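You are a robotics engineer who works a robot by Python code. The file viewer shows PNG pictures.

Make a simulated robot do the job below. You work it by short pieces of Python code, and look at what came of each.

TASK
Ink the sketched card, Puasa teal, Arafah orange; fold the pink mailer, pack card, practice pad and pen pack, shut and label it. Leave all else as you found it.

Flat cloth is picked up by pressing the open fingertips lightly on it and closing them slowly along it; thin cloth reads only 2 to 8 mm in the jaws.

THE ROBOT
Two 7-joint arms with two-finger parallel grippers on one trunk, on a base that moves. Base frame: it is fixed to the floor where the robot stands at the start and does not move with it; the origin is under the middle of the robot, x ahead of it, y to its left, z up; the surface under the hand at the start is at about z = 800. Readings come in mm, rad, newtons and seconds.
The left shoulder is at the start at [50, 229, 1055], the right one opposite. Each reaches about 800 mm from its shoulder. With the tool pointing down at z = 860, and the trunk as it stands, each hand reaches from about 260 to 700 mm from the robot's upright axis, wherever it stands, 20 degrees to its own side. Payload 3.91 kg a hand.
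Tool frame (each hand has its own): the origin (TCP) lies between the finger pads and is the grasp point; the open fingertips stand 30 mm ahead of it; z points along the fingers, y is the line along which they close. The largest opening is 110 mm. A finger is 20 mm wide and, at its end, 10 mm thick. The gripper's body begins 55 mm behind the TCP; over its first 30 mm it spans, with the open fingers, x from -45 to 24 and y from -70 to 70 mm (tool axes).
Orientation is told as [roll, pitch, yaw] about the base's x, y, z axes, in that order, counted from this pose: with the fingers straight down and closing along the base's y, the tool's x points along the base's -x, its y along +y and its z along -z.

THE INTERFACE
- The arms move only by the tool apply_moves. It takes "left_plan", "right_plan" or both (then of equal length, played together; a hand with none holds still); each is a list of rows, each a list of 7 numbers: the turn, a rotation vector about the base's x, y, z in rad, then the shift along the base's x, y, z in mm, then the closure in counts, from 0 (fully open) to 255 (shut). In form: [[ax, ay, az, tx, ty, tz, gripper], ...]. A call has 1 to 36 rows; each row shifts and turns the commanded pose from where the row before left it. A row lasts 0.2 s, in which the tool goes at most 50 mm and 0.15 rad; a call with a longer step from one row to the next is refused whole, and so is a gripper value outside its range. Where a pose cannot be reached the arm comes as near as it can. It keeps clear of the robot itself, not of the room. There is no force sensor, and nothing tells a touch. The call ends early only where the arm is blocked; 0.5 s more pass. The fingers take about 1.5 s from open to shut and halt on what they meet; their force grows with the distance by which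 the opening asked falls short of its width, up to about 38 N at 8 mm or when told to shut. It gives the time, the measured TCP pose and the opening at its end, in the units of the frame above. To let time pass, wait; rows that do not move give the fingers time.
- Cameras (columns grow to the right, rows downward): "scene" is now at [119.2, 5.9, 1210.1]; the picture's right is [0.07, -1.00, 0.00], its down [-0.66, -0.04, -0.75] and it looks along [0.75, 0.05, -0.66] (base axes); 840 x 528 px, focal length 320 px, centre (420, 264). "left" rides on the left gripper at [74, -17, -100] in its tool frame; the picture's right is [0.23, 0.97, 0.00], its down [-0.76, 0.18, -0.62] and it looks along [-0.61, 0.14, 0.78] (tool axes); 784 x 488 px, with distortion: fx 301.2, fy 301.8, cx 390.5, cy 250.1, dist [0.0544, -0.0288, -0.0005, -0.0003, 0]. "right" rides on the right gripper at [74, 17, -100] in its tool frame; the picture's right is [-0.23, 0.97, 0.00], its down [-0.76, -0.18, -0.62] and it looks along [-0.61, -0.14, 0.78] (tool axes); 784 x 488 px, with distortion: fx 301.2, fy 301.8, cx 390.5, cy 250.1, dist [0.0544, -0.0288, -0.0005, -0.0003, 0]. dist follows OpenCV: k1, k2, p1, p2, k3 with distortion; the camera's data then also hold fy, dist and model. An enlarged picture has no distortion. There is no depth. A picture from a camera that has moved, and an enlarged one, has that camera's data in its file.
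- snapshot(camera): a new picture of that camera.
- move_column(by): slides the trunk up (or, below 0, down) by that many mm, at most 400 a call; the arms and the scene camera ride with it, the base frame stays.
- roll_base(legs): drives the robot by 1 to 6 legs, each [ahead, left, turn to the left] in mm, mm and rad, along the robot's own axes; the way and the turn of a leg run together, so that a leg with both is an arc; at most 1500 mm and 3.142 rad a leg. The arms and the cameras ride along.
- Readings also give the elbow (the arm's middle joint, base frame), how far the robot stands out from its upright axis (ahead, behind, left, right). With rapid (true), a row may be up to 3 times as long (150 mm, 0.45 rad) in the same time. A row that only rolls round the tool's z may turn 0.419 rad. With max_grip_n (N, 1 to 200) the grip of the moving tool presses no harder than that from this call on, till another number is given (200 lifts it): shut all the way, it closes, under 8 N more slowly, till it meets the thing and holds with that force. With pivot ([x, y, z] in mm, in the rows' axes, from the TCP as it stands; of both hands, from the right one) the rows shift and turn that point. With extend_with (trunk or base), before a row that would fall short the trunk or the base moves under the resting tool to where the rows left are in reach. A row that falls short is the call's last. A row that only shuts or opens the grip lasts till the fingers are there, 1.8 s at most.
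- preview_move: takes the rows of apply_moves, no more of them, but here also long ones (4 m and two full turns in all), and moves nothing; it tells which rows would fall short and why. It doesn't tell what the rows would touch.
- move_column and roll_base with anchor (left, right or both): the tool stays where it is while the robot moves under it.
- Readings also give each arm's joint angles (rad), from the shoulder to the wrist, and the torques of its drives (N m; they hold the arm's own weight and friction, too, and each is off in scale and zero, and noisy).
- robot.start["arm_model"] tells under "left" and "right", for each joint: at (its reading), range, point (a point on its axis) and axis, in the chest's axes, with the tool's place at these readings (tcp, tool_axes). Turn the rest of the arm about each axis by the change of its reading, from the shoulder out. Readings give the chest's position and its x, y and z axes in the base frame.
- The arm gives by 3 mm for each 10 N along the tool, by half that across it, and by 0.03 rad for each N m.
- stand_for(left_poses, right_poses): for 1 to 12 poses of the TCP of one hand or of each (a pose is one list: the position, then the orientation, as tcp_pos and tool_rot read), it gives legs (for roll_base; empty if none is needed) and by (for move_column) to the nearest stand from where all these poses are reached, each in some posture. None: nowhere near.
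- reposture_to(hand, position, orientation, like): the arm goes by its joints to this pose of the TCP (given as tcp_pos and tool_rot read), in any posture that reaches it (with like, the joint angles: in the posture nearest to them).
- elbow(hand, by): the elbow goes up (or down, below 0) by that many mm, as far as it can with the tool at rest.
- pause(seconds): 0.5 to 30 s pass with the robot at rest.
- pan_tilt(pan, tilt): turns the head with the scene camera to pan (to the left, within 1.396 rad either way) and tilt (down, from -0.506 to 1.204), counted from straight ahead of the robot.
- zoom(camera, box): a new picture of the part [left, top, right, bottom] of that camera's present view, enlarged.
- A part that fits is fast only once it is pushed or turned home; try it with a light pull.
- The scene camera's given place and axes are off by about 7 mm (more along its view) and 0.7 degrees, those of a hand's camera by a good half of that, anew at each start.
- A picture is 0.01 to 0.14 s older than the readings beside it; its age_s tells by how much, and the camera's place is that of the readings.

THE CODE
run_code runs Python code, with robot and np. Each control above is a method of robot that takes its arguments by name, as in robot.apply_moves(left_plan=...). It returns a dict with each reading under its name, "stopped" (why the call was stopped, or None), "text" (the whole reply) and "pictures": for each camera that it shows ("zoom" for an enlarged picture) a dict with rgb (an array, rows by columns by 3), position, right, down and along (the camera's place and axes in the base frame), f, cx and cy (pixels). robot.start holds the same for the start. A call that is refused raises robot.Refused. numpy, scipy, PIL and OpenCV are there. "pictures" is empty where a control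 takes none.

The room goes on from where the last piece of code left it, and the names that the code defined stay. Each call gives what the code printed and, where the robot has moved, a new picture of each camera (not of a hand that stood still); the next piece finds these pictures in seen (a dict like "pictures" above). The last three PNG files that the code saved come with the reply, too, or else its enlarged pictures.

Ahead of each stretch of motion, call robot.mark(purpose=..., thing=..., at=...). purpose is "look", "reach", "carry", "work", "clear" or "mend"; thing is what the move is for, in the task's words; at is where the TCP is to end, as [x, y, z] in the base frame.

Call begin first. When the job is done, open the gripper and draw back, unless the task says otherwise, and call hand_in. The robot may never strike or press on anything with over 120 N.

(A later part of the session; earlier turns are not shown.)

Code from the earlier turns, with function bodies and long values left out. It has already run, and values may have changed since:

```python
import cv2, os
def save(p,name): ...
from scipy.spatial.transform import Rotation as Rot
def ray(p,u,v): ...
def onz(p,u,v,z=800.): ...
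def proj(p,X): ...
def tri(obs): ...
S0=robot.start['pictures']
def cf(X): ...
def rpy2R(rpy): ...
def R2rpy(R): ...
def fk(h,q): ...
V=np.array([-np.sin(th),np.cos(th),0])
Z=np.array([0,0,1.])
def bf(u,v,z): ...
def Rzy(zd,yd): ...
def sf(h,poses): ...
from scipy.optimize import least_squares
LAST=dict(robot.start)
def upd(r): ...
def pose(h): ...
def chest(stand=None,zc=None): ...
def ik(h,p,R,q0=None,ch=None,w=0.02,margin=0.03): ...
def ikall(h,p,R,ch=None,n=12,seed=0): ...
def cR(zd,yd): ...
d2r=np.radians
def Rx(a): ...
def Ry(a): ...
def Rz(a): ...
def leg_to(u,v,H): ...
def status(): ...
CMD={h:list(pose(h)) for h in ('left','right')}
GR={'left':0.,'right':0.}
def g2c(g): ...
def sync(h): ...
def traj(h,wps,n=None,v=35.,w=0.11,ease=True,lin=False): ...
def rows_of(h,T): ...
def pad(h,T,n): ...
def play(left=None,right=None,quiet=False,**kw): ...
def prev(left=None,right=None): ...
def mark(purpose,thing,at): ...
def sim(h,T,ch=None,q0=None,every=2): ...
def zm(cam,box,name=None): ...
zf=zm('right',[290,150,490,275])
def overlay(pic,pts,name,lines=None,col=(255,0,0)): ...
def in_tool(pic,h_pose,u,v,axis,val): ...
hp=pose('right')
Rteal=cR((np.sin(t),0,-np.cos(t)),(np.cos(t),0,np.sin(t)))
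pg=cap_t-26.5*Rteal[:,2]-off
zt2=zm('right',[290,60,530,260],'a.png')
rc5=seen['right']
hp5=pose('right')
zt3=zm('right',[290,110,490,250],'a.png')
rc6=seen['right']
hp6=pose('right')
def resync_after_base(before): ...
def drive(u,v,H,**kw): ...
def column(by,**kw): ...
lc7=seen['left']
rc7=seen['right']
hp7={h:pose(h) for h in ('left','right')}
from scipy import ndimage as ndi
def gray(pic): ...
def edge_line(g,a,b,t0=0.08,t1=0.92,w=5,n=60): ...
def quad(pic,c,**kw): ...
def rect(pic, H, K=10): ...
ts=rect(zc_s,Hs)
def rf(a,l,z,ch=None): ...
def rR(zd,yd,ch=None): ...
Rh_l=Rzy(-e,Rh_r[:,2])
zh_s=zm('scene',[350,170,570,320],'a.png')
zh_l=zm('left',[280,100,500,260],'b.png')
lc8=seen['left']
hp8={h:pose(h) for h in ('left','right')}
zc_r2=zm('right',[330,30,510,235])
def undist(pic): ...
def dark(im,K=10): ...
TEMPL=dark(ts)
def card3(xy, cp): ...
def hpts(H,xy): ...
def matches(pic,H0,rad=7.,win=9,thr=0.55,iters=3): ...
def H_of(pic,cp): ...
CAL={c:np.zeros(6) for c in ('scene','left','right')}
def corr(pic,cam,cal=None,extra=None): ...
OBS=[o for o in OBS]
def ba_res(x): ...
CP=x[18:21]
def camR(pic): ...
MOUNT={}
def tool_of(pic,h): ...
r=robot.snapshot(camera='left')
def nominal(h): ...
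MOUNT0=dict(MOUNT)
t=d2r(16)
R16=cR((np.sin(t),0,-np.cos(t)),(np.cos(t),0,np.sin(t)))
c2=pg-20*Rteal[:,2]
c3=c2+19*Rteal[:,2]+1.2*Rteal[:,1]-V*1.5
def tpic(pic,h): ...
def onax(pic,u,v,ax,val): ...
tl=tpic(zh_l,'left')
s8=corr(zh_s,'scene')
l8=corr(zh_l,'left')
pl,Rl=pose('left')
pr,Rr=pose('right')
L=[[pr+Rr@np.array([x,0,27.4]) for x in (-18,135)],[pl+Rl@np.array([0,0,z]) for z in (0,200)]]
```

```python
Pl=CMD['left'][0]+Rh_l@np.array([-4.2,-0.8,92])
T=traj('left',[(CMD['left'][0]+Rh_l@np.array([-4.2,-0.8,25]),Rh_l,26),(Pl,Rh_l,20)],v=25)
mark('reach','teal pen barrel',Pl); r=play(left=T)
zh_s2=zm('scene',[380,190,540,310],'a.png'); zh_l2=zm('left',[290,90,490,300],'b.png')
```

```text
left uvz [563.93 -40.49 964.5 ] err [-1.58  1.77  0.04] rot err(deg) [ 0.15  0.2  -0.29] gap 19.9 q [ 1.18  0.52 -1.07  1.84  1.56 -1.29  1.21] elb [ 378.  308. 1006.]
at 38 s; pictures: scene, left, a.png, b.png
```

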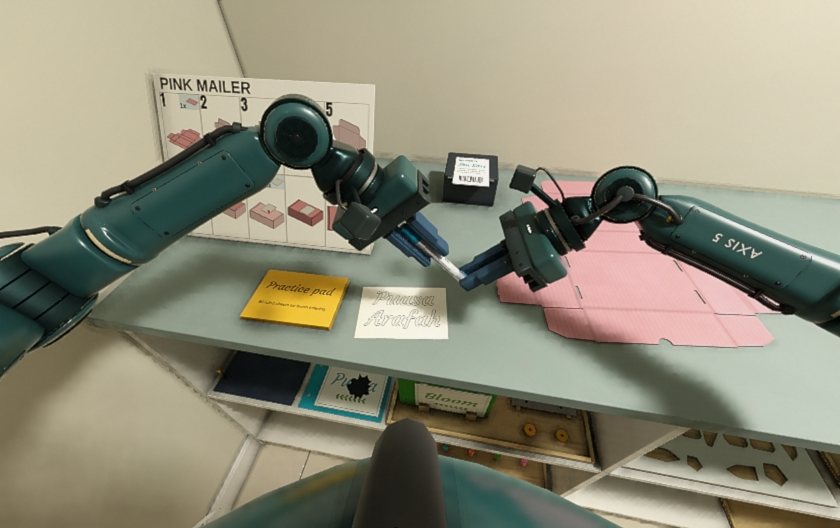

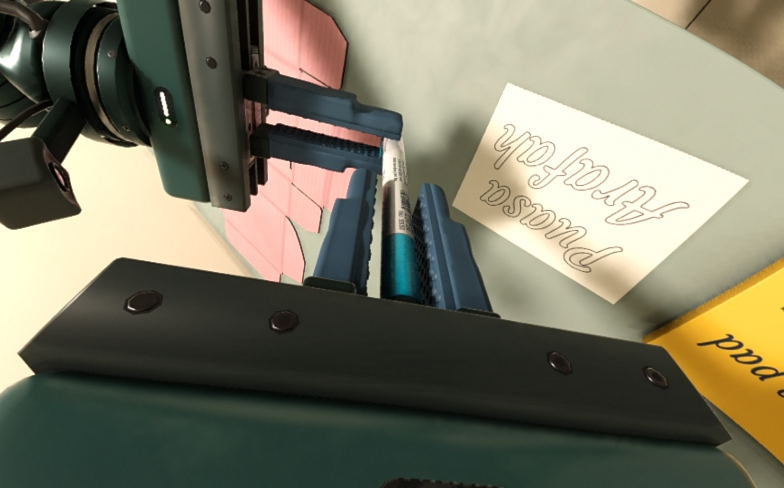

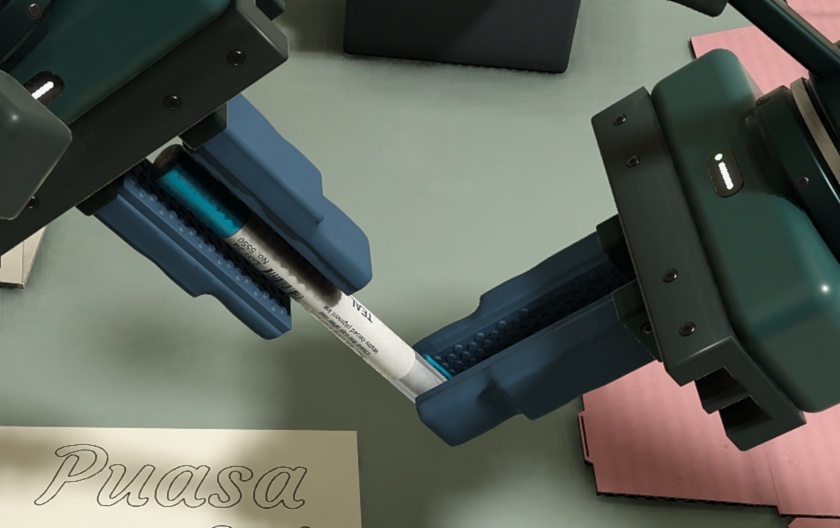

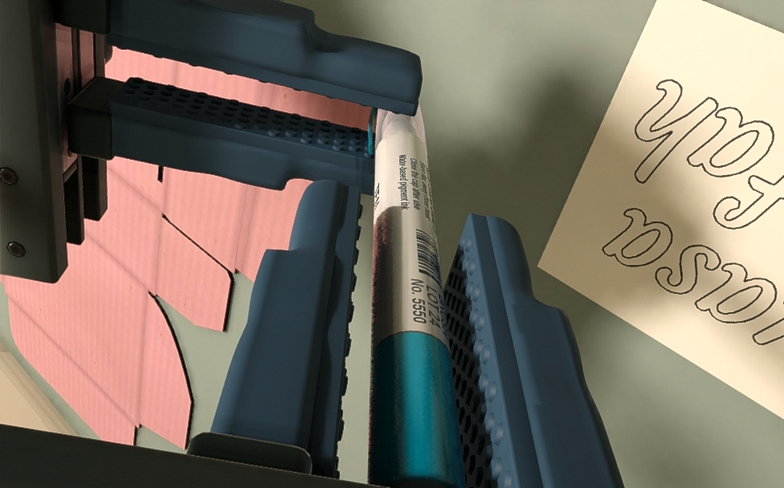

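```python
tl=tpic(zh_l2,'left')
print('fingers',onax(tl,358,188,2,30),onax(tl,471,213,2,30))
def cyl_axis(pic,L1,L2,rad):
    # two silhouette lines (pixel pairs) of a cylinder of known radius -> point, direction
    o=np.array(pic['position']); ns=[]
    mid=ray(pic,*np.mean([L1[0],L1[1],L2[0],L2[1]],0))[1]
    for L in (L1,L2):
        n=np.cross(ray(pic,*L[0])[1],ray(pic,*L[1])[1]); n/=np.linalg.norm(n); n*=np.sign(n@mid); ns.append(n)
    d=np.cross(*ns); d/=np.linalg.norm(d)
    p=np.linalg.solve(np.array([ns[0],ns[1],d]),np.array([rad+ns[0]@o,rad+ns[1]@o,0]))
    return p,d
for a,b in [((375,150),(424,150)),((372,340),(447,345)),((369,480),(460,480))]:
    print(onax(tl,*np.mean([a,b],0),0,0.),np.linalg.norm(onax(tl,*a,0,0.)-onax(tl,*b,0,0.)))
zc_l3=zm('left',[445,70,760,315]); m=matches(zc_l3,H_of(corr(zc_l3,'left'),CP)); OBS.append(('left','zc3',zc_l3,m[0],m[1]))
```

```text
fingers [ 10.59 -12.2   30.  ] [10.65 10.27 30.  ]
[ 0.   -1.39 80.79] 15.060589152453684
[ 0.    0.18 -1.48] 13.28864660158446
[  0.     0.47 -32.2 ] 12.950054132560787
at 38 s; pictures: 198_zoom.png
```

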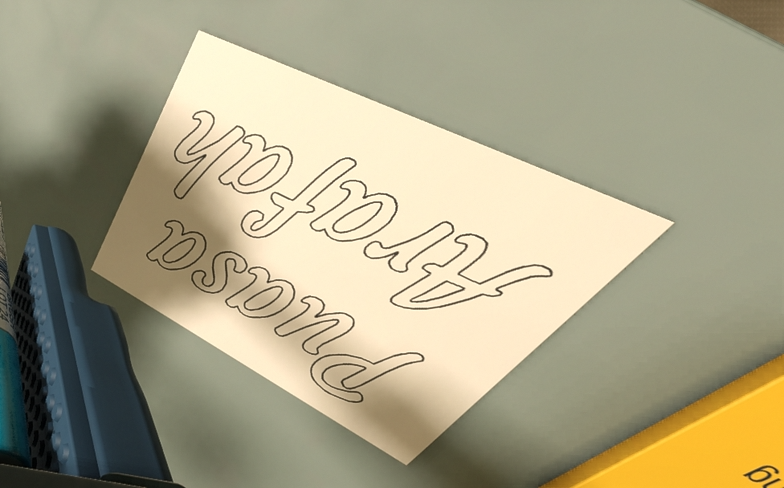

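```python
Rh_l2=Rh_l@Rx(0.9); Pl2=CMD['left'][0]+Rh_l@np.array([0,1.1,0])
T=[(Pl2,Rh_l2,GR['left']),(Pl2,Rh_l2,255.)]
mark('reach','teal pen barrel',Pl2); r=play(left=T,max_grip_n=30)
capped={'L':(Pl2.copy(),Rh_l2.copy()),'R':(CMD['right'][0].copy(),CMD['right'][1].copy())}
zh_s3=zm('scene',[400,215,540,303]); zh_l3=zm('left',[330,100,470,190]); zh_r3=zm('right',[320,120,450,250])
ax=Rh_l2[:,2]
T=[(Pl2-ax*d,Rh_l2,255.) for d in (2,5,9,15,24,34,42)]
mark('work','teal pen cap',Pl2-ax*42); r=play(left=T)
zh_s4=zm('scene',[400,215,540,303],'a.png'); zh_l4=zm('left',[330,100,470,190],'b.png'); zh_r4=zm('right',[320,120,450,250],'c.png')
```

```text
left uvz [564.72 -41.49 963.9 ] err [-0.64 -0.05  0.15] rot err(deg) [ 0.02  0.18 -0.  ] gap 11.9 q [ 1.17  0.52 -1.06  1.85  1.56 -1.27  1.2 ] elb [ 376.  312. 1004.]
left uvz [559.59 -12.39 994.9 ] err [-0.77  2.01 -0.6 ] rot err(deg) [-0.01 -0.    0.06] gap 11.9 q [ 1.2   0.59 -1.    1.88  1.64 -1.33  1.19] elb [ 367.  326. 1020.]
at 41 s; pictures: scene, left, a.png, b.png, c.png
```

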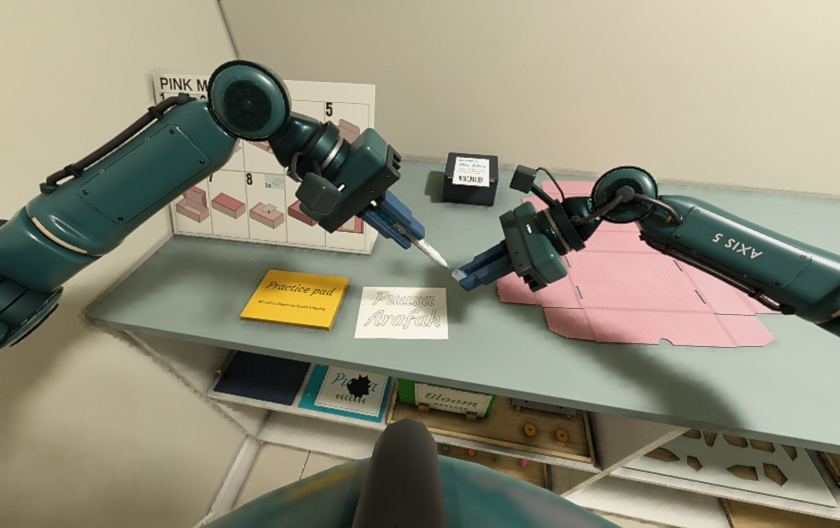

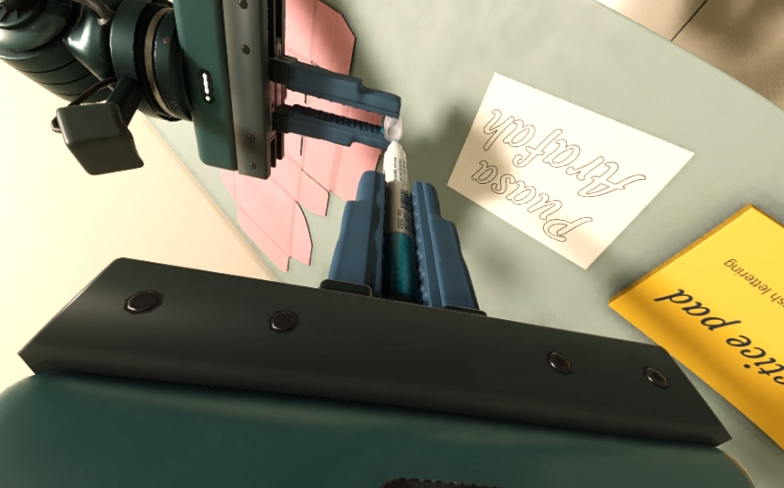

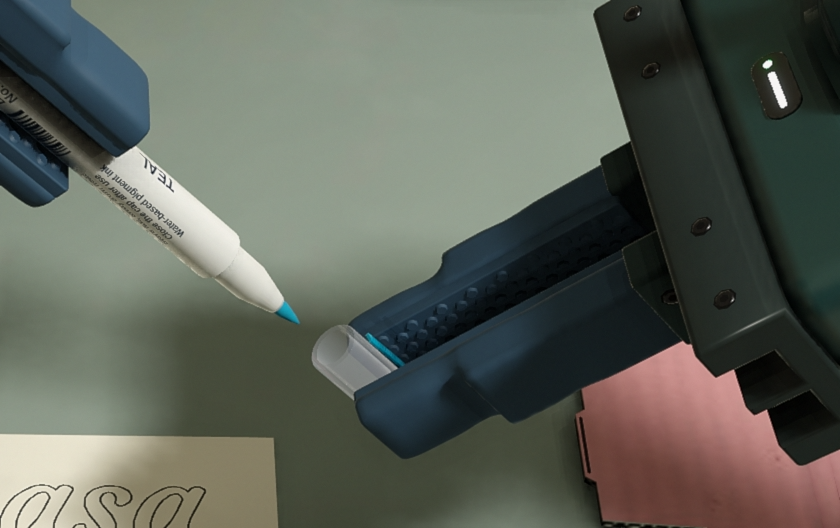

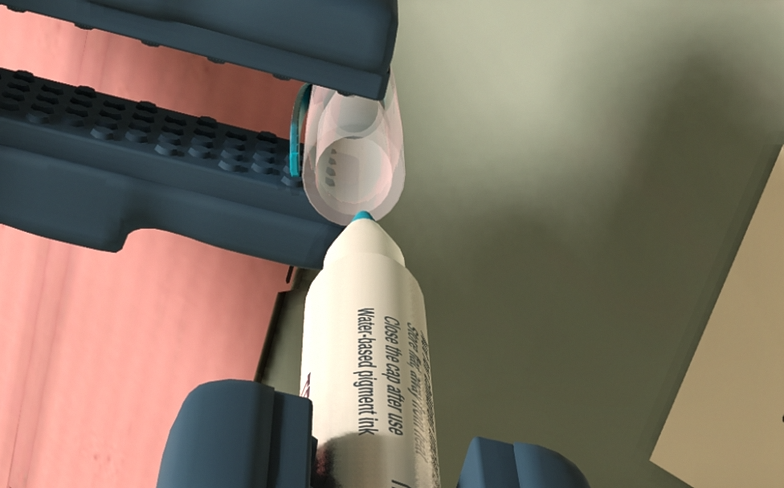

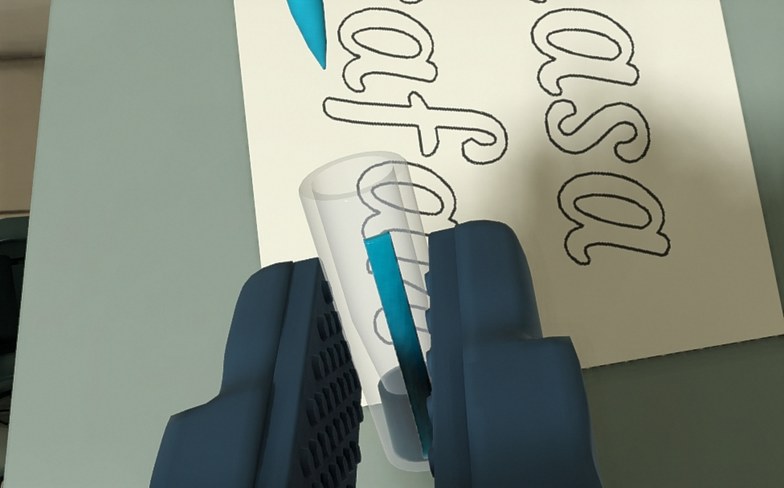

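```python
pl,Rl=pose('left'); print(pl)
X,er=tri([(corr(zh_s4,'scene'),298,323),(corr(zh_l4,'left'),364,211),(corr(zh_r4,'right'),324,69)])
pc,Rc=tool_of(zh_l4,'left'); print('tip',Rl.T@(X-pl),Rc.T@(X-pc),er)
tl=tpic(zh_l4,'left')
for z in (98,101,104,107): print(onax(tl,364,211,2,z))
zc=zm('left',[440,60,710,280]); m=matches(zc,H_of(corr(zc,'left'),CP)); OBS.append(('left','zc4',zc,m[0],m[1]))
zc=zm('right',[330,30,510,235]); m=matches(zc,H_of(corr(zc,'right'),CP)); OBS.append(('right','zc4',zc,m[0],m[1]))
# letter mask
D=cv2.GaussianBlur(TEMPL,(0,0),1.0); line=D>0.22
lab,n=ndi.label(~line)
seeds=dict(P=(300,260),u=(490,310),a1=(705,320),s=(945,250),a2=(1090,320),A=(330,720),r=(455,720),a3=(598,740),f=(855,660),a4=(972,740),h=(1235,640))
LM={}
for k,(x,y) in seeds.items():
    m_=lab==lab[y,x]; LM[k]=ndi.binary_dilation(m_,iterations=3); print(k,m_.sum()/100,end=' ')
MASK=np.any(list(LM.values()),0); DT=ndi.distance_transform_edt(MASK)/10
vis=ts.copy(); vis[MASK]=(vis[MASK]*0.6+np.array([0,60,100])*0.4).astype(np.uint8)
from scipy.interpolate import splprep,splev
a_b=[(838,222),(800,205),(755,220),(718,270),(701,330),(712,375),(740,380),(775,350),(808,305)]
a_s=[(863,211),(841,260),(817,320),(812,360),(830,380),(858,372)]
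sh=lambda L,dx,dy=0:[(x+dx,y+dy) for x,y in L]
RAW={'P1':[(338,166),(314,230),(291,290),(262,345),(229,381)],
'P2':[(284,135),(320,115),(370,103),(420,112),(450,150),(445,200),(410,243),(360,264),(308,272)],
'u1':[(507,208),(526,216),(512,265),(486,320),(476,360),(495,380),(525,368),(565,322),(606,278)],
'u2':[(644,211),(621,270),(598,325),(592,365),(610,380),(635,372)],
'a1b':a_b,'a1s':a_s,
's':[(1031,245),(1030,218),(990,205),(950,222),(943,258),(970,305),(992,345),(980,375),(945,385),(912,372),(906,352)],
'a2b':sh(a_b,387),'a2s':sh(a_s,387),
'A1':[(392,528),(350,535),(305,575),(262,635),(225,695),(185,765),(140,803)],
'A2':[(393,530),(372,590),(348,655),(328,720),(319,775),(335,799),(368,791)],
'A3':[(196,688),(245,678),(310,673),(388,671)],
'r1':[(453,628),(473,635),(468,680),(448,740),(427,798)],
'r2':[(468,705),(497,680),(527,642),(555,630),(562,652)],
'a3b':sh(a_b,-105,421),'a3s':sh(a_s,-105,421),
'f1':[(958,560),(973,535),(965,503),(935,497),(902,530),(875,600),(852,680),(825,770),(791,850)],
'f2':[(815,666),(860,655),(900,650),(930,651)],
'a4b':sh(a_b,271,421),'a4s':sh(a_s,271,421),
'h1':[(1268,507),(1255,570),(1232,650),(1203,730),(1173,798)],
'h2':[(1213,722),(1255,688),(1290,645),(1322,630),(1338,655),(1320,710),(1298,770),(1308,798),(1342,791)]}
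def resamp(P,step):
    P=np.array(P,float); s=np.r_[0,np.cumsum(np.linalg.norm(np.diff(P,axis=0),axis=1))]; t=np.linspace(0,s[-1],max(2,int(round(s[-1]/step))+1))
    return np.stack([np.interp(t,s,P[:,i]) for i in range(P.shape[1])],1)
ST={}
for k,P in RAW.items():
    P=np.array(P)/10.; tck,_=splprep(P.T,s=0,k=3); ST[k]=resamp(np.array(splev(np.linspace(0,1,200),tck)).T,0.5)
def dt_at(P): return ndi.map_coordinates(DT,[P[:,1]*10,P[:,0]*10],order=1)
for k,P in ST.items():
    cv2.polylines(vis,[np.round(P*10).astype(np.int32)],False,(255,0,0),2,cv2.LINE_AA); print(k,len(P)//2,(2*dt_at(P))[::6].round(1))
save(vis,'a.png')
```

```text
[557.2  53.1 994.9]
tip [  2.64  -0.53 102.67] [  2.15  -0.57 102.08] [0.36, 0.37, 0.59]
[ 3.76 -1.23 98.  ]
[  2.76  -0.96 101.  ]
[  1.76  -0.7  104.  ]
[  0.76  -0.43 107.  ]
P 214.64 u 184.58 a1 186.78 s 122.57 a2 187.12 A 253.67 r 112.16 a3 185.17 f 198.07 a4 186.08 h 230.2 P1 25 [3.4 3.6 3.5 4.1 3.9 3.6 3.8 3.4 3. ]
P2 41 [3.5 3.6 2.9 2.5 2.2 2.6 3.7 4.4 3.8 2.9 2.2 2.1 2.5 2.3]
u1 36 [2.6 3.9 3.8 4.1 4.2 4.  4.8 2.8 1.8 1.9 2.1 2.8 4.6]
u2 22 [3.4 3.3 3.1 3.  3.4 3.7 3.8 1.6]
a1b 40 [2.5 1.8 2.6 2.2 3.  3.9 4.4 4.6 4.1 3.1 2.5 2.  1.6 2.1]
a1s 22 [3.5 3.5 3.6 3.5 3.7 4.2 4.1 1.6]
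s 39 [3.1 2.9 2.4 2.2 2.9 4.1 4.4 4.7 4.3 3.  1.7 2.2 3.1]
a2b 40 [2.6 1.8 2.5 2.2 3.1 3.8 4.4 4.6 4.1 3.1 2.6 2.2 1.6 2.2]
a2s 22 [3.5 3.6 3.6 3.5 3.7 4.3 4.1 1.6]
A1 39 [3.8 2.4 2.2 2.1 2.  2.3 2.5 4.1 2.6 2.9 3.  3.2 2.9 2.4]
A2 33 [3.8 3.6 3.7 4.  4.2 4.9 4.  4.4 4.  4.6 2.5]
A3 20 [1.8 3.2 2.9 3.  3.4 4.7 3.1]
r1 20 [2.6 3.5 4.1 4.4 4.5 3.9 3.9]
r2 15 [4.2 2.5 1.6 2.3 3.6]
a3b 40 [2.8 2.  2.7 2.4 3.  4.  4.4 4.7 4.  3.  2.5 2.2 1.7 1.8]
a3s 22 [3.5 3.5 3.3 3.4 3.7 4.  3.8 1.9]
f1 49 [3.7 4.2 2.9 2.  2.9 3.2 3.9 4.  3.9 4.  3.9 4.1 4.1 4.4 4.2 4.1 3.8]
f2 12 [2.1 3.2 3.3 3.6]
a4b 40 [2.9 1.9 2.7 2.5 3.3 4.2 4.4 4.6 4.2 3.  2.3 2.3 1.8 2.2]
a4s 22 [3.3 3.2 3.2 3.3 3.5 4.3 4.  1.4]
h1 31 [3.8 4.5 4.2 3.8 3.6 3.4 4.3 4.2 4.3 4.1 4. ]
h2 37 [4.  1.9 1.7 2.  2.7 3.9 3.9 3.3 3.8 4.2 4.2 3.6 1.8]
at 41 s; pictures: a.png
```

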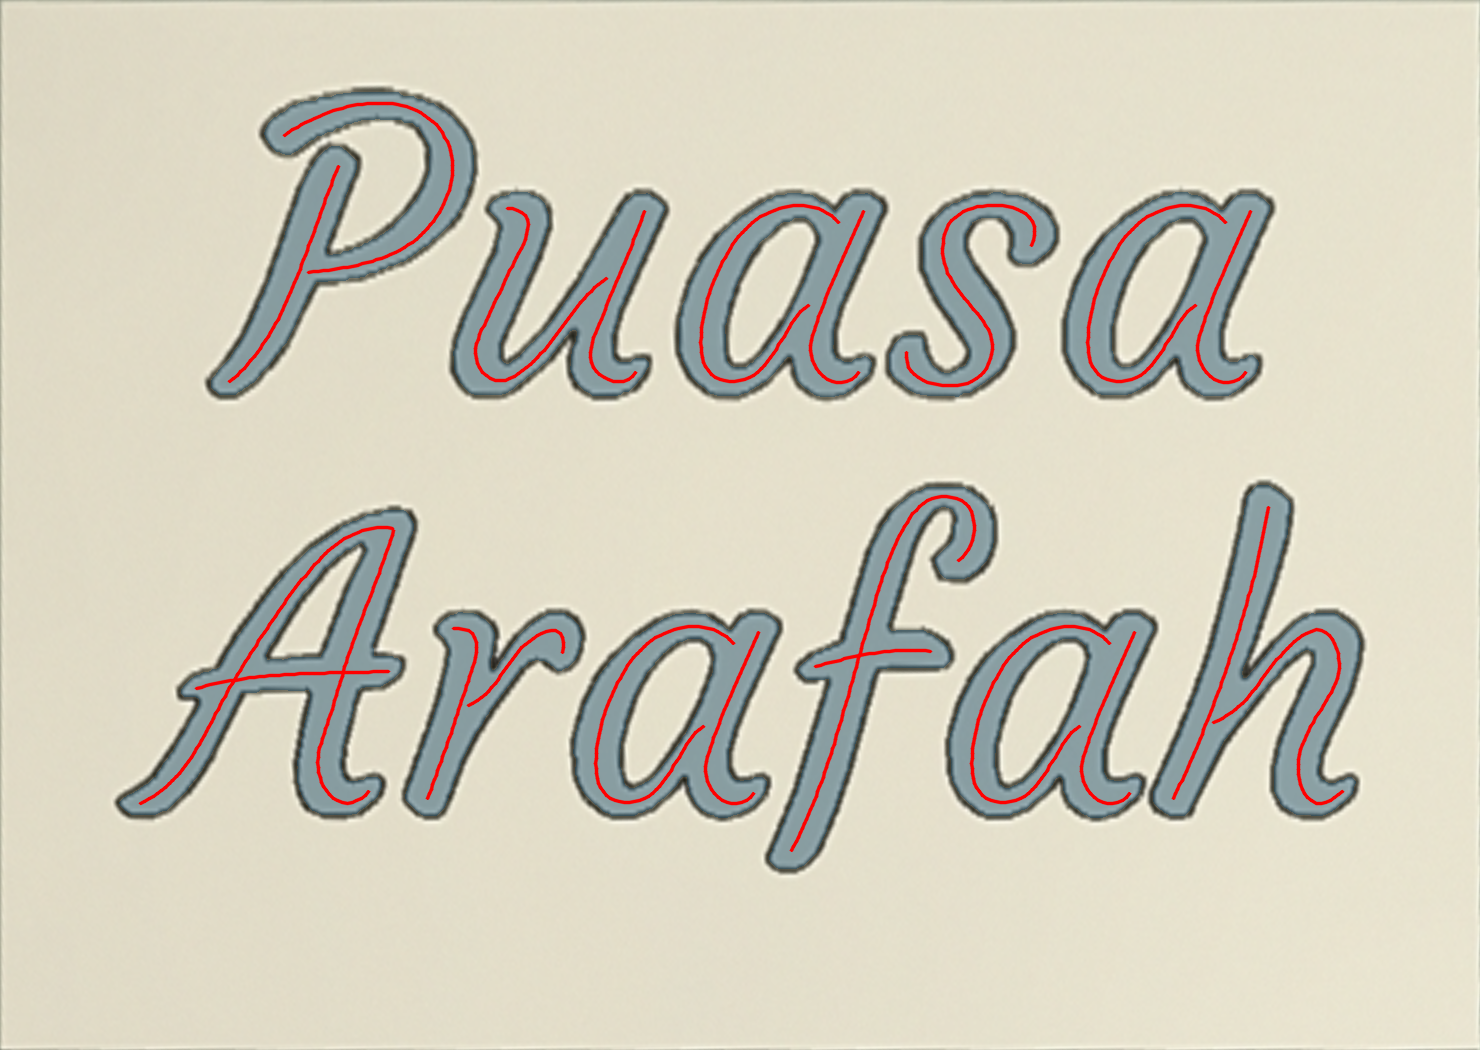

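```python
DTs=ndi.gaussian_filter(DT,2.5)
def snap(P):
    Q=P.copy()
    for it in range(6):
        t=np.gradient(ndi.gaussian_filter1d(Q,2,axis=0,mode='nearest'),axis=0); t/=np.linalg.norm(t,axis=1)[:,None]; n=np.c_[-t[:,1],t[:,0]]
        s=np.linspace(-0.8,0.8,33); off=[]
        for q,nn,p in zip(Q,n,P):
            c=q+s[:,None]*nn; v=ndi.map_coordinates(DTs,[c[:,1]*10,c[:,0]*10],order=1)-0.55*((c-p)**2).sum(1)
            off.append(s[v.argmax()])
        Q=Q+n*ndi.gaussian_filter1d(np.array(off),2.5,mode='nearest')[:,None]*0.7
    return resamp(Q,0.5)
SS={k:snap(P) for k,P in ST.items()}
WD={k:ndi.gaussian_filter1d(2*dt_at(P),2,mode='nearest') for k,P in SS.items()}
def cover(S,wf):
    im=np.zeros(MASK.shape,np.uint8)
    for k,P in S.items():
        for p,w in zip(P,wf(k)): cv2.circle(im,(int(p[0]*160),int(p[1]*160)),int(w*80),255,-1,8,4)
    I=im>0; return round((I&MASK).sum()/MASK.sum(),3),round((I&~MASK).sum()/MASK.sum(),3)
for w in (2,3,3.5,4,4.5,5): print(w,cover(SS,lambda k:[w]*len(SS[k])))
print('var',cover(SS,lambda k:np.clip(WD[k]+0.3,2,5)))
TIP=np.array([2.3,-0.8,102.3])
Rw=rR((0,0,-1),(0,1,0))
def tip_to_tcp(X): return X-Rw@TIP
b=d2r(50); ex=np.array([np.cos(CP[2]),np.sin(CP[2]),0]); ey=np.array([np.sin(CP[2]),-np.cos(CP[2]),0])
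Rhold=Rzy(-ex*np.sin(b)-Z*np.cos(b),-ex*np.cos(b)+Z*np.sin(b)); print('x of hold',cf(Rhold[:,0]))
def hold_pose(xy,h): return card3(xy,CP)[0]+Z*h-Rhold@np.array([0,-16,30])
Pw=tip_to_tcp(card3(SS['P1'][0],CP)[0]+Z*10)
TL=traj('left',[(CMD['left'][0]-ax*12,None,None),(Pw+Z*35,Rw,None),(Pw,Rw,None)],n=12)
TR=pad('right',[],2)+traj('right',[(hold_pose((141,91),35),Rhold,None),(hold_pose((141,91),6),Rhold,None)],n=14,w=0.15)
TL=pad('left',TL,16)
for (p,R,g),(q,S,gl) in zip(TR,TL): print(cf(q+S@TIP).round(),cf(p+R@np.array([0,0,28])).round(),end=' | ')
print(max(np.linalg.norm(r[:3]) for r in rows_of('right',TR)))
prev(left=TL,right=TR)
```

```text
2 (np.float64(0.557), np.float64(0.0))
3 (np.float64(0.797), np.float64(0.037))
3.5 (np.float64(0.889), np.float64(0.082))
4 (np.float64(0.959), np.float64(0.148))
4.5 (np.float64(0.995), np.float64(0.249))
5 (np.float64(1.0), np.float64(0.38))
var (np.float64(0.993), np.float64(0.076))
x of hold [-0.99 -0.15  0.  ]
[569. -73. 928.] [572. -99. 895.] | [570. -58. 922.] [572. -99. 895.] | [573. -44. 915.] [569. -97. 895.] | [578. -30. 907.] [565. -93. 894.] | [583. -17. 899.] [560. -89. 893.] | [588.  -4. 889.] [556. -86. 891.] | [593.   8. 880.] [553. -83. 889.] | [597.  18. 869.] [550. -80. 886.] | [599.  28. 858.] [547. -78. 883.] | [599.  37. 846.] [545. -76. 879.] | [599.  37. 825.] [543. -74. 874.] | [599.  37. 810.] [542. -73. 868.] | [599.  37. 810.] [541. -72. 861.] | [599.  37. 810.] [541. -72. 853.] | [599.  37. 810.] [541. -72. 838.] | [599.  37. 810.] [541. -72. 820.] | 0.12903456717898404
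every row is in reach
at 41 s; pictures: scene
```

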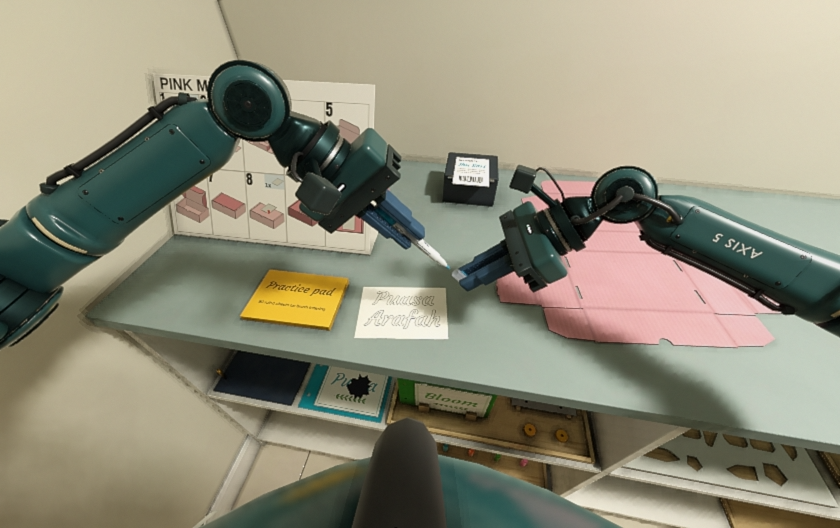

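```python
mark('reach','card',Pw); r=play(left=TL,right=TR)
za=zm('left',[250,20,480,200],'a.png'); zb=zm('right',[250,60,560,290],'b.png'); zs_=zm('scene',[332,262,492,362],'c.png')
```

```text
left uvz [601.09  40.82 913.5 ] err [0.14 2.35 0.9 ] rot err(deg) [0.   0.   0.11] gap 11.9 q [ 1.4   0.38 -1.35  1.55  1.41 -1.73  1.15] elb [ 418.  275. 1057.]
right uvz [544.94 -92.33 838.2 ] err [1.11 0.5  0.36] rot err(deg) [ 0.09  0.3  -0.37] gap 11.8 q [ 0.84  0.83 -1.15  1.93 -1.52  0.88 -2.31] elb [ 435. -510.  963.]
at 44 s; pictures: scene, right, left, a.png, b.png, c.png
```

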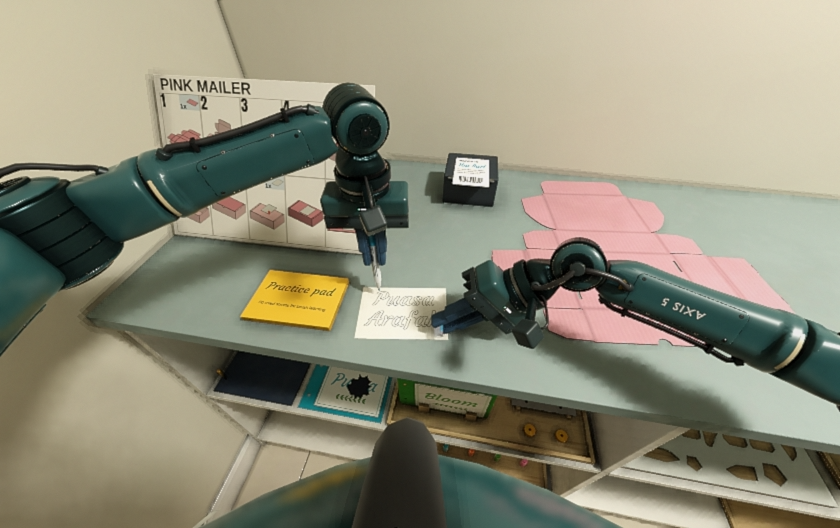

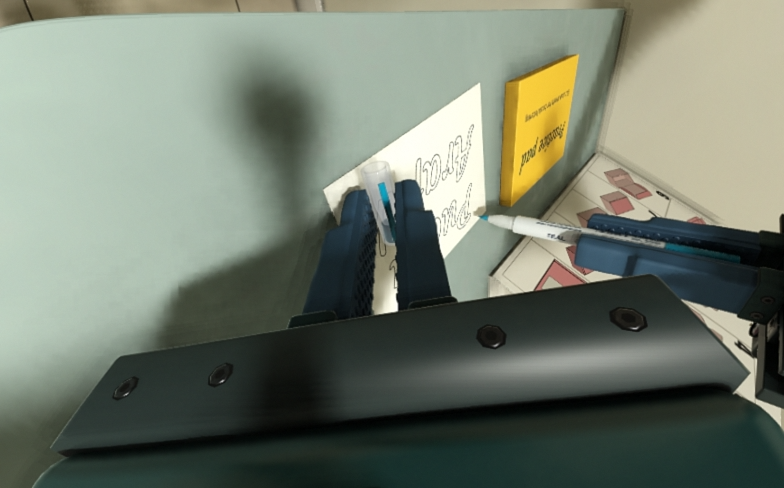

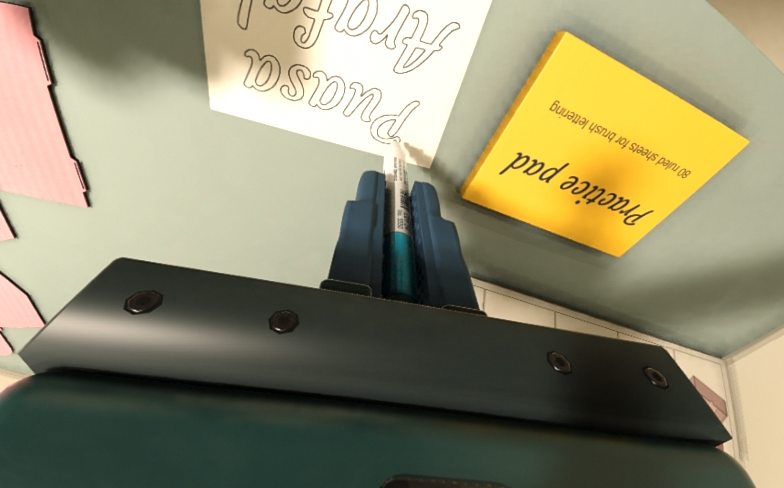

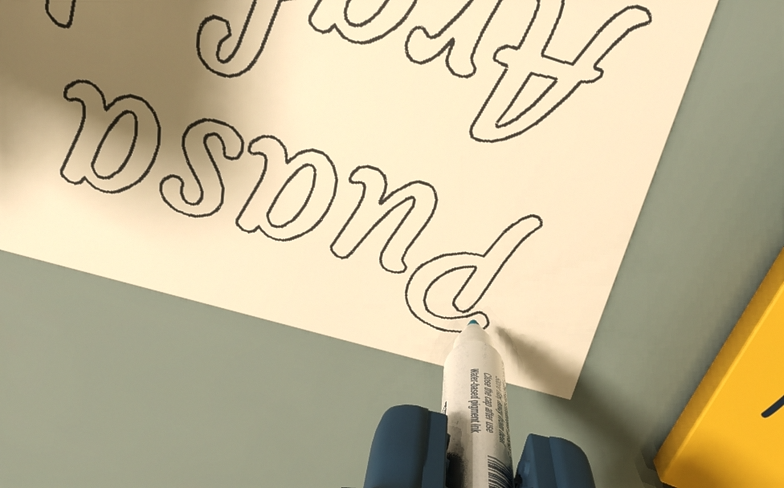

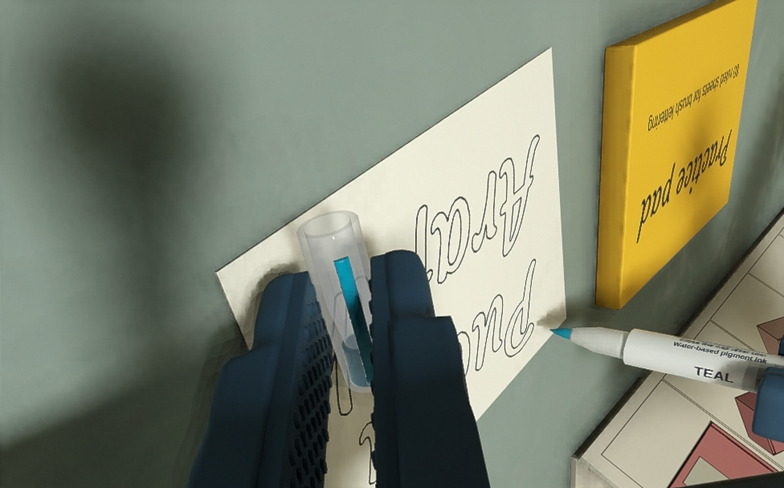

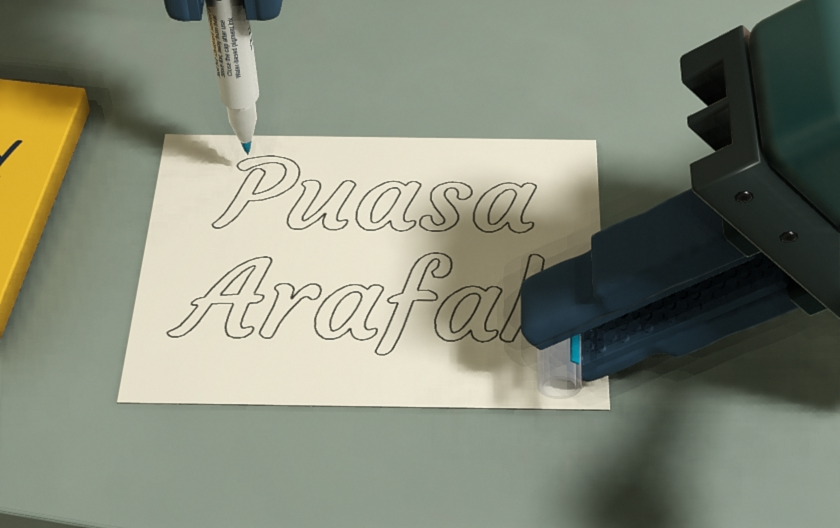

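```python
def pnp(pic,cam,extra=(),rad=6,sp=1.5,sr=0.25):
    p0=corr(pic,cam); m=matches(pic,H_of(p0,CP),rad=rad)
    A,px,H=m
    for a,u in extra: A=np.vstack([A]+[a]*3); px=np.vstack([px]+[u]*3)
    X=card3(A,CP)
    def f(x): return np.r_[((proj(corr(pic,cam,extra=x),X)-px)/0.4).ravel()*np.sqrt(25/len(A)),x[:3]/sp,x[3:]/d2r(sr)]
    s=least_squares(f,np.zeros(6),x_scale='jac'); p=corr(pic,cam,extra=s.x); p['dx']=s.x; p['n']=len(A); p['A']=A;p['px']=px
    p['rms']=float(np.sqrt(((proj(p,X)-px)**2).mean())); return p
def to_card(X): 
    d=np.array(X)-card3([0,0],CP)[0]; return np.array([d@ex,d@ey,d[2]])
def true_tool(p,h):
    x=CAL[h]; Rc=camR(p)@Rot.from_rotvec(x[3:]).as_matrix().T; pos=p['position']-Rc@x[:3]
    R=Rc@MOUNT[h][1].T; return pos-R@MOUNT[h][0],R
def nib(pic,guess,dirv,col='teal',r=22):
    im=pic['rgb'].astype(float); u,v=int(guess[0]),int(guess[1]); v0=max(v-r,0);u0=max(u-r,0)
    sub=cv2.resize(im[v0:v+r,u0:u+r],None,fx=4,fy=4,interpolation=cv2.INTER_CUBIC)
    s=(sub[...,2]-sub[...,0])/(sub.sum(2)+1) if col=='teal' else (sub[...,0]-sub[...,1])/(sub.sum(2)+1)
    thr=(np.percentile(s,99.7)+np.median(s))/2; lab,n=ndi.label(s>thr); k=np.argmax(np.bincount(lab.ravel())[1:])+1
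    yy,xx=np.nonzero(lab==k); P=np.c_[xx,yy]; t=P@np.array(dirv); P=P[t>t.max()-3].mean(0)
    return (P+0.5)/4-0.5+[u0,v0]
pL=pnp(za,'left'); pR=pnp(zb,'right',extra=[((0,105),(551.5,47)),((148,105),(216,271))]); pS=pnp(zs_,'scene')
for p in (pL,pR,pS): print(p['n'],p['rms'],p['dx'][:3],np.degrees(p['dx'][3:]))
a=nib(za,(474,322),(0,-1)); b_=nib(zb,(552,329),(-1,-0.1)); c=nib(zs_,(247,152),(0.1,1)); print(a,b_,c)
X,er=tri([(pL,*a),(pR,*b_),(pS,*c)]); print('nib',to_card(X),er,'wanted',SS['P1'][0])
tp=true_tool(pL,'left'); print('left true-cmd',cf(tp[0]-CMD['left'][0]),np.degrees(cf(Rot.from_matrix(tp[1]@Rw.T).as_rotvec())),'tip in tool',tp[1].T@(X-tp[0]))
tp=true_tool(pR,'right'); print('right true-cmd',cf(tp[0]-CMD['right'][0]),'finger',to_card(tp[0]+tp[1]@np.array([0,-16,30])))
OBS+= [('left','w',za,pL['A'],pL['px']),('right','w',zb,pR['A'],pR['px']),('scene','w',zs_,pS['A'],pS['px'])]
```

```text
69 0.07443943637587061 [-0.07  0.1   0.38] [-0.06  0.09 -0.08]
58 0.17004989754767508 [ 0.96 -1.11 -1.84] [ 0.12 -0.    0.05]
84 0.018445288374018338 [-0.04 -0.05  0.13] [ 0.02 -0.03 -0.  ]
[472.68 320.21] [552.25 330.06] [247.   151.28]
nib [31.01 16.47 10.85] [0.18, 0.11, 0.25] wanted [33.66 16.55]
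left true-cmd [ 0.1   3.03 -1.06] [0.01 0.11 0.16] tip in tool [  2.63  -1.15 100.39]
right true-cmd [1.68 0.44 1.54] finger [140.71  89.42   7.58]
at 44 s; pictures: none, as the robot has not moved
```

```python
OFF=np.array([31.01-SS['P1'][0][0],16.47-SS['P1'][0][1],0.85])   # true nib minus planned nib, card axes
def nib_cmd(x,y,h): return tip_to_tcp(card3((x-OFF[0],y-OFF[1]),CP)[0]+Z*(h-OFF[2]))
TL=traj('left',[(nib_cmd(*SS['P1'][0],3),Rw,None)],n=3)
pr=CMD['right'][0]; TR=[(pr-Z*d,Rhold,255.) for d in (4,7,8.8)]
mark('work','card',nib_cmd(*SS['P1'][0],3)); r=play(left=TL,right=TR)
def look(guess,col='teal',show=True,useR=True):
    global pL,pR,pS
    G=card3(guess[:2],CP)[0]+Z*guess[2]
    zl=zm('left',[250,20,480,200],'a.png' if show else None); pL=pnp(zl,'left')
    zs=zm('scene',[332,270,472,358],'c.png' if show else None); pS=pnp(zs,'scene')
    obs=[(pL,*nib(zl,(474,324),(0,-1),col))]
    try: obs.append((pS,*nib(zs,proj(pS,G+Z*2)[0],(0.0,1),col)))
    except Exception as ex_: print('no scene nib',ex_)
    if useR:
        zr=zm('right',[370,100,530,290],'b.png' if show else None); pR=pnp(zr,'right')
        obs.append((pR,*nib(zr,proj(pR,G+Z*2)[0],(-1,-0.1),col,r=25)))
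    X,er=tri(obs); print('nib',to_card(X),er,'planned',np.array(guess),[np.round(o[1:],1) for o in obs])
    tp=true_tool(pL,'left'); print(' left true-cmd',cf(tp[0]-CMD['left'][0]),np.degrees(cf(Rot.from_matrix(tp[1]@Rw.T).as_rotvec())),'tip in tool',tp[1].T@(X-tp[0]),'n',pL['n'],pS['n'],'scene dx',pS['dx'][:3])
    return to_card(X)
X=look((*SS['P1'][0],3))
tp=true_tool(pR,'right'); print('right true-cmd',cf(tp[0]-CMD['right'][0]),'finger',to_card(tp[0]+tp[1]@np.array([0,-16,30])))
```

```text
left uvz [601.24  36.98 905.  ] err [-0.04  1.14  0.25] rot err(deg) [0.   0.   0.11] gap 11.9 q [ 1.39  0.37 -1.35  1.55  1.4  -1.71  1.15] elb [ 419.  268. 1056.]
right uvz [544.86 -92.22 831.6 ] err [1.02 0.61 2.56] rot err(deg) [ 0.21  0.26 -0.42] gap 11.8 q [ 0.82  0.82 -1.15  1.92 -1.52  0.87 -2.33] elb [ 436. -506.  960.]
nib [34.52 16.37  2.34] [0.13, 0.23, 0.15] planned [33.66 16.55  3.  ] [array([472.3, 320.4]), array([296.5, 141.6]), array([456.7, 300.7])]
 left true-cmd [ 0.34  2.12 -1.03] [0.01 0.16 0.14] tip in tool [  2.44  -1.09 101.08] n 70 85 scene dx [-0.14 -0.09  0.21]
right true-cmd [1.75 0.18 4.15] finger [140.94  89.34   1.41]
at 45 s; pictures: scene, right, left, a.png, c.png, b.png
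```

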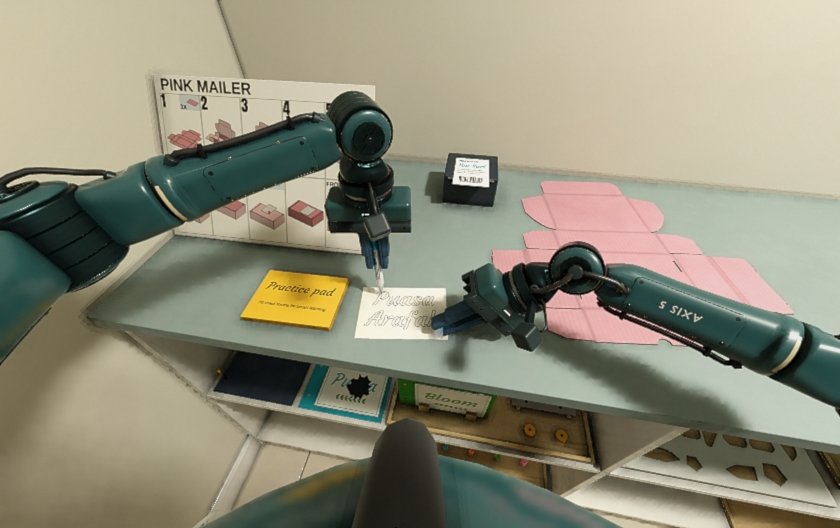

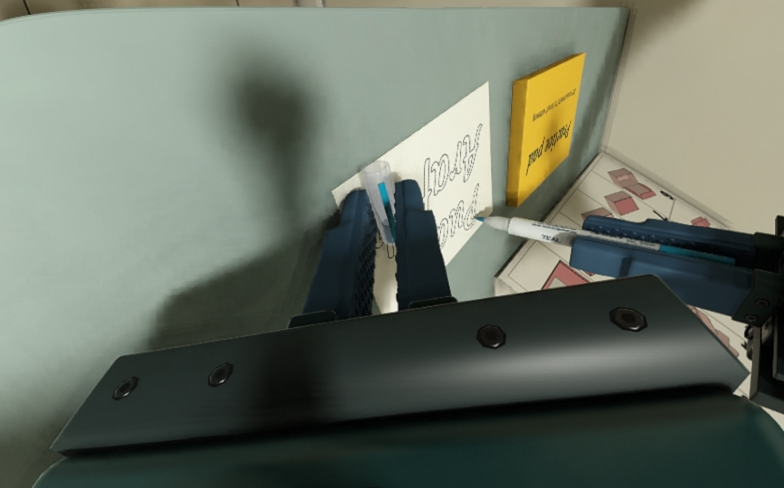

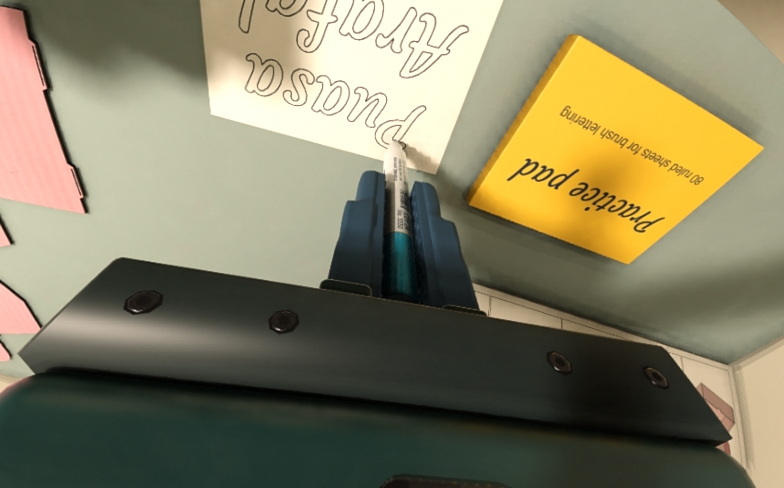

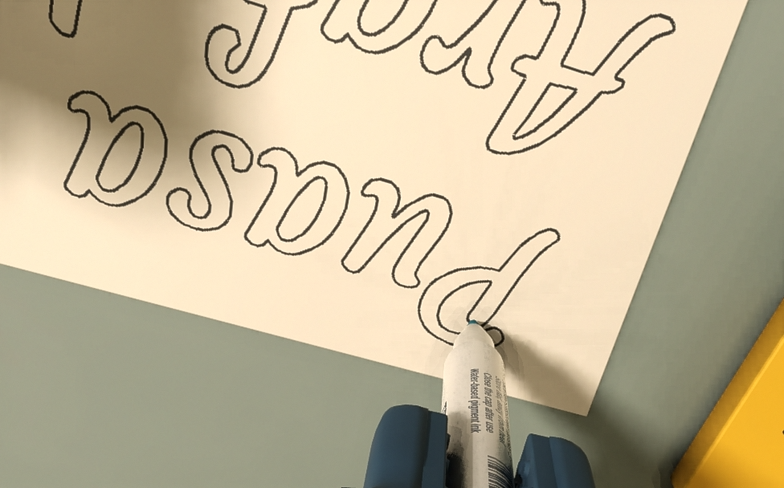

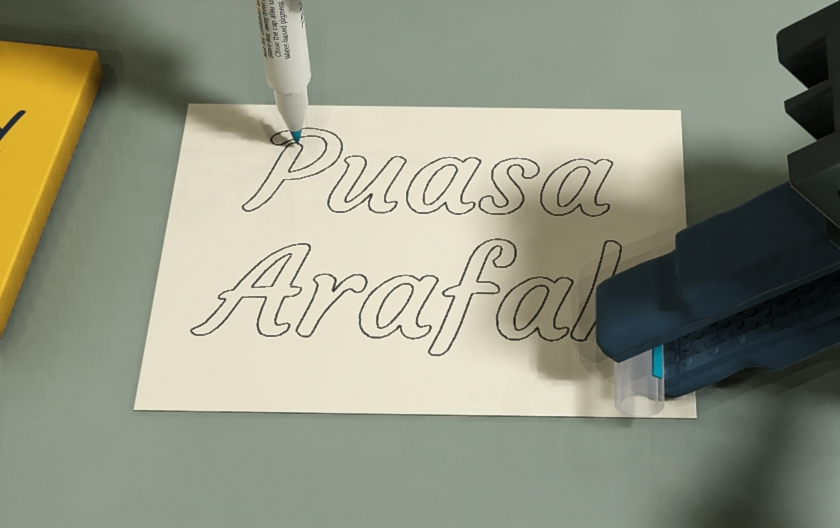

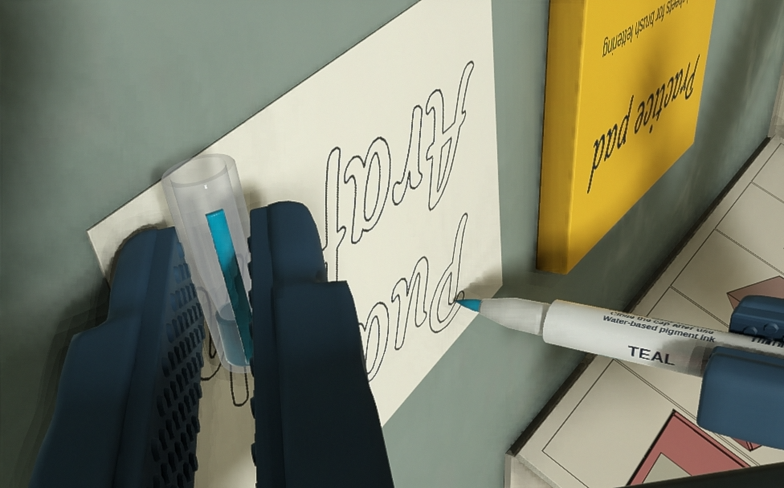

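```python
OFF=OFF+(X-np.array([*SS['P1'][0],3]))
print(OFF)
LOG=[]
def stroke_pts(P,depth,step=2.0,hover=2.5,first=True):
    Q=resamp(np.c_[P,depth],0.25)
    # step along the path, slower in tight bends
    t=np.gradient(Q[:,:2],axis=0); a=np.unwrap(np.arctan2(t[:,1],t[:,0])); k=np.abs(np.gradient(ndi.gaussian_filter1d(a,3,mode='nearest')))/0.25
    s=np.r_[0,np.cumsum(0.25*np.maximum(1/step,k[1:]/0.45))]; n=int(np.ceil(s[-1])); tt=np.linspace(0,s[-1],n+1)
    Q=np.stack([np.interp(tt,s,Q[:,i]) for i in range(3)],1)
    pts=[(Q[0,0],Q[0,1],hover)] if first else []
    pts+=[(q[0],q[1],-q[2]) for q in Q]+[(Q[-1,0],Q[-1,1],-Q[-1,2]*0.7),(Q[-1,0],Q[-1,1],hover+0.5)]
    return pts
def run_pts(pts):
    LOG.append((np.array(pts),OFF.copy())); assert len(pts)<=36,len(pts)
    return play(left=[(nib_cmd(*p),Rw,255.) for p in pts])
pts=stroke_pts(SS['P1'],np.linspace(0.4,1.5,len(SS['P1'])))
pts+=[(25.5,26,4),(*SS['P2'][0],3.5),(*SS['P2'][0],3)]
mark('work','Puasa',nib_cmd(*pts[-1])); r=run_pts(pts)
X=look(pts[-1]); 
def show_card(pic,name='b.png',box=(0,0,148,105),strokes=()):
    im=rect(pic,H_of(pic,CP)).copy()
    for P in strokes: cv2.polylines(im,[np.round(np.array(P)[:,:2]*10).astype(np.int32)],False,(255,0,0),1,cv2.LINE_AA)
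    save(im[int(box[1]*10):int(box[3]*10),int(box[0]*10):int(box[2]*10)],name); return im
im=show_card(pL,box=(5,0,100,50),strokes=[SS['P1']])
```

```text
[-1.8  -0.26  0.19]
left uvz [601.52  42.78 904.8 ] err [-1.67  0.44 -0.61] rot err(deg) [0.06 0.01 0.06] gap 11.9 q [ 1.4   0.39 -1.36  1.55  1.41 -1.71  1.14] elb [ 413.  272. 1060.]
nib [32.14 19.68 -0.01] [1.81, 2.06, 3.81] planned [28.39 13.48  3.  ] [array([459.8, 301.9]), array([289.9, 149.1]), array([449.6, 274.1])]
 left true-cmd [-1.43  1.15 -1.35] [0.03 0.15 0.03] tip in tool [  6.84  -4.09 103.78] n 67 84 scene dx [-0.2  -0.31  0.07]
at 50 s; pictures: scene, left, a.png, c.png, b.png
```

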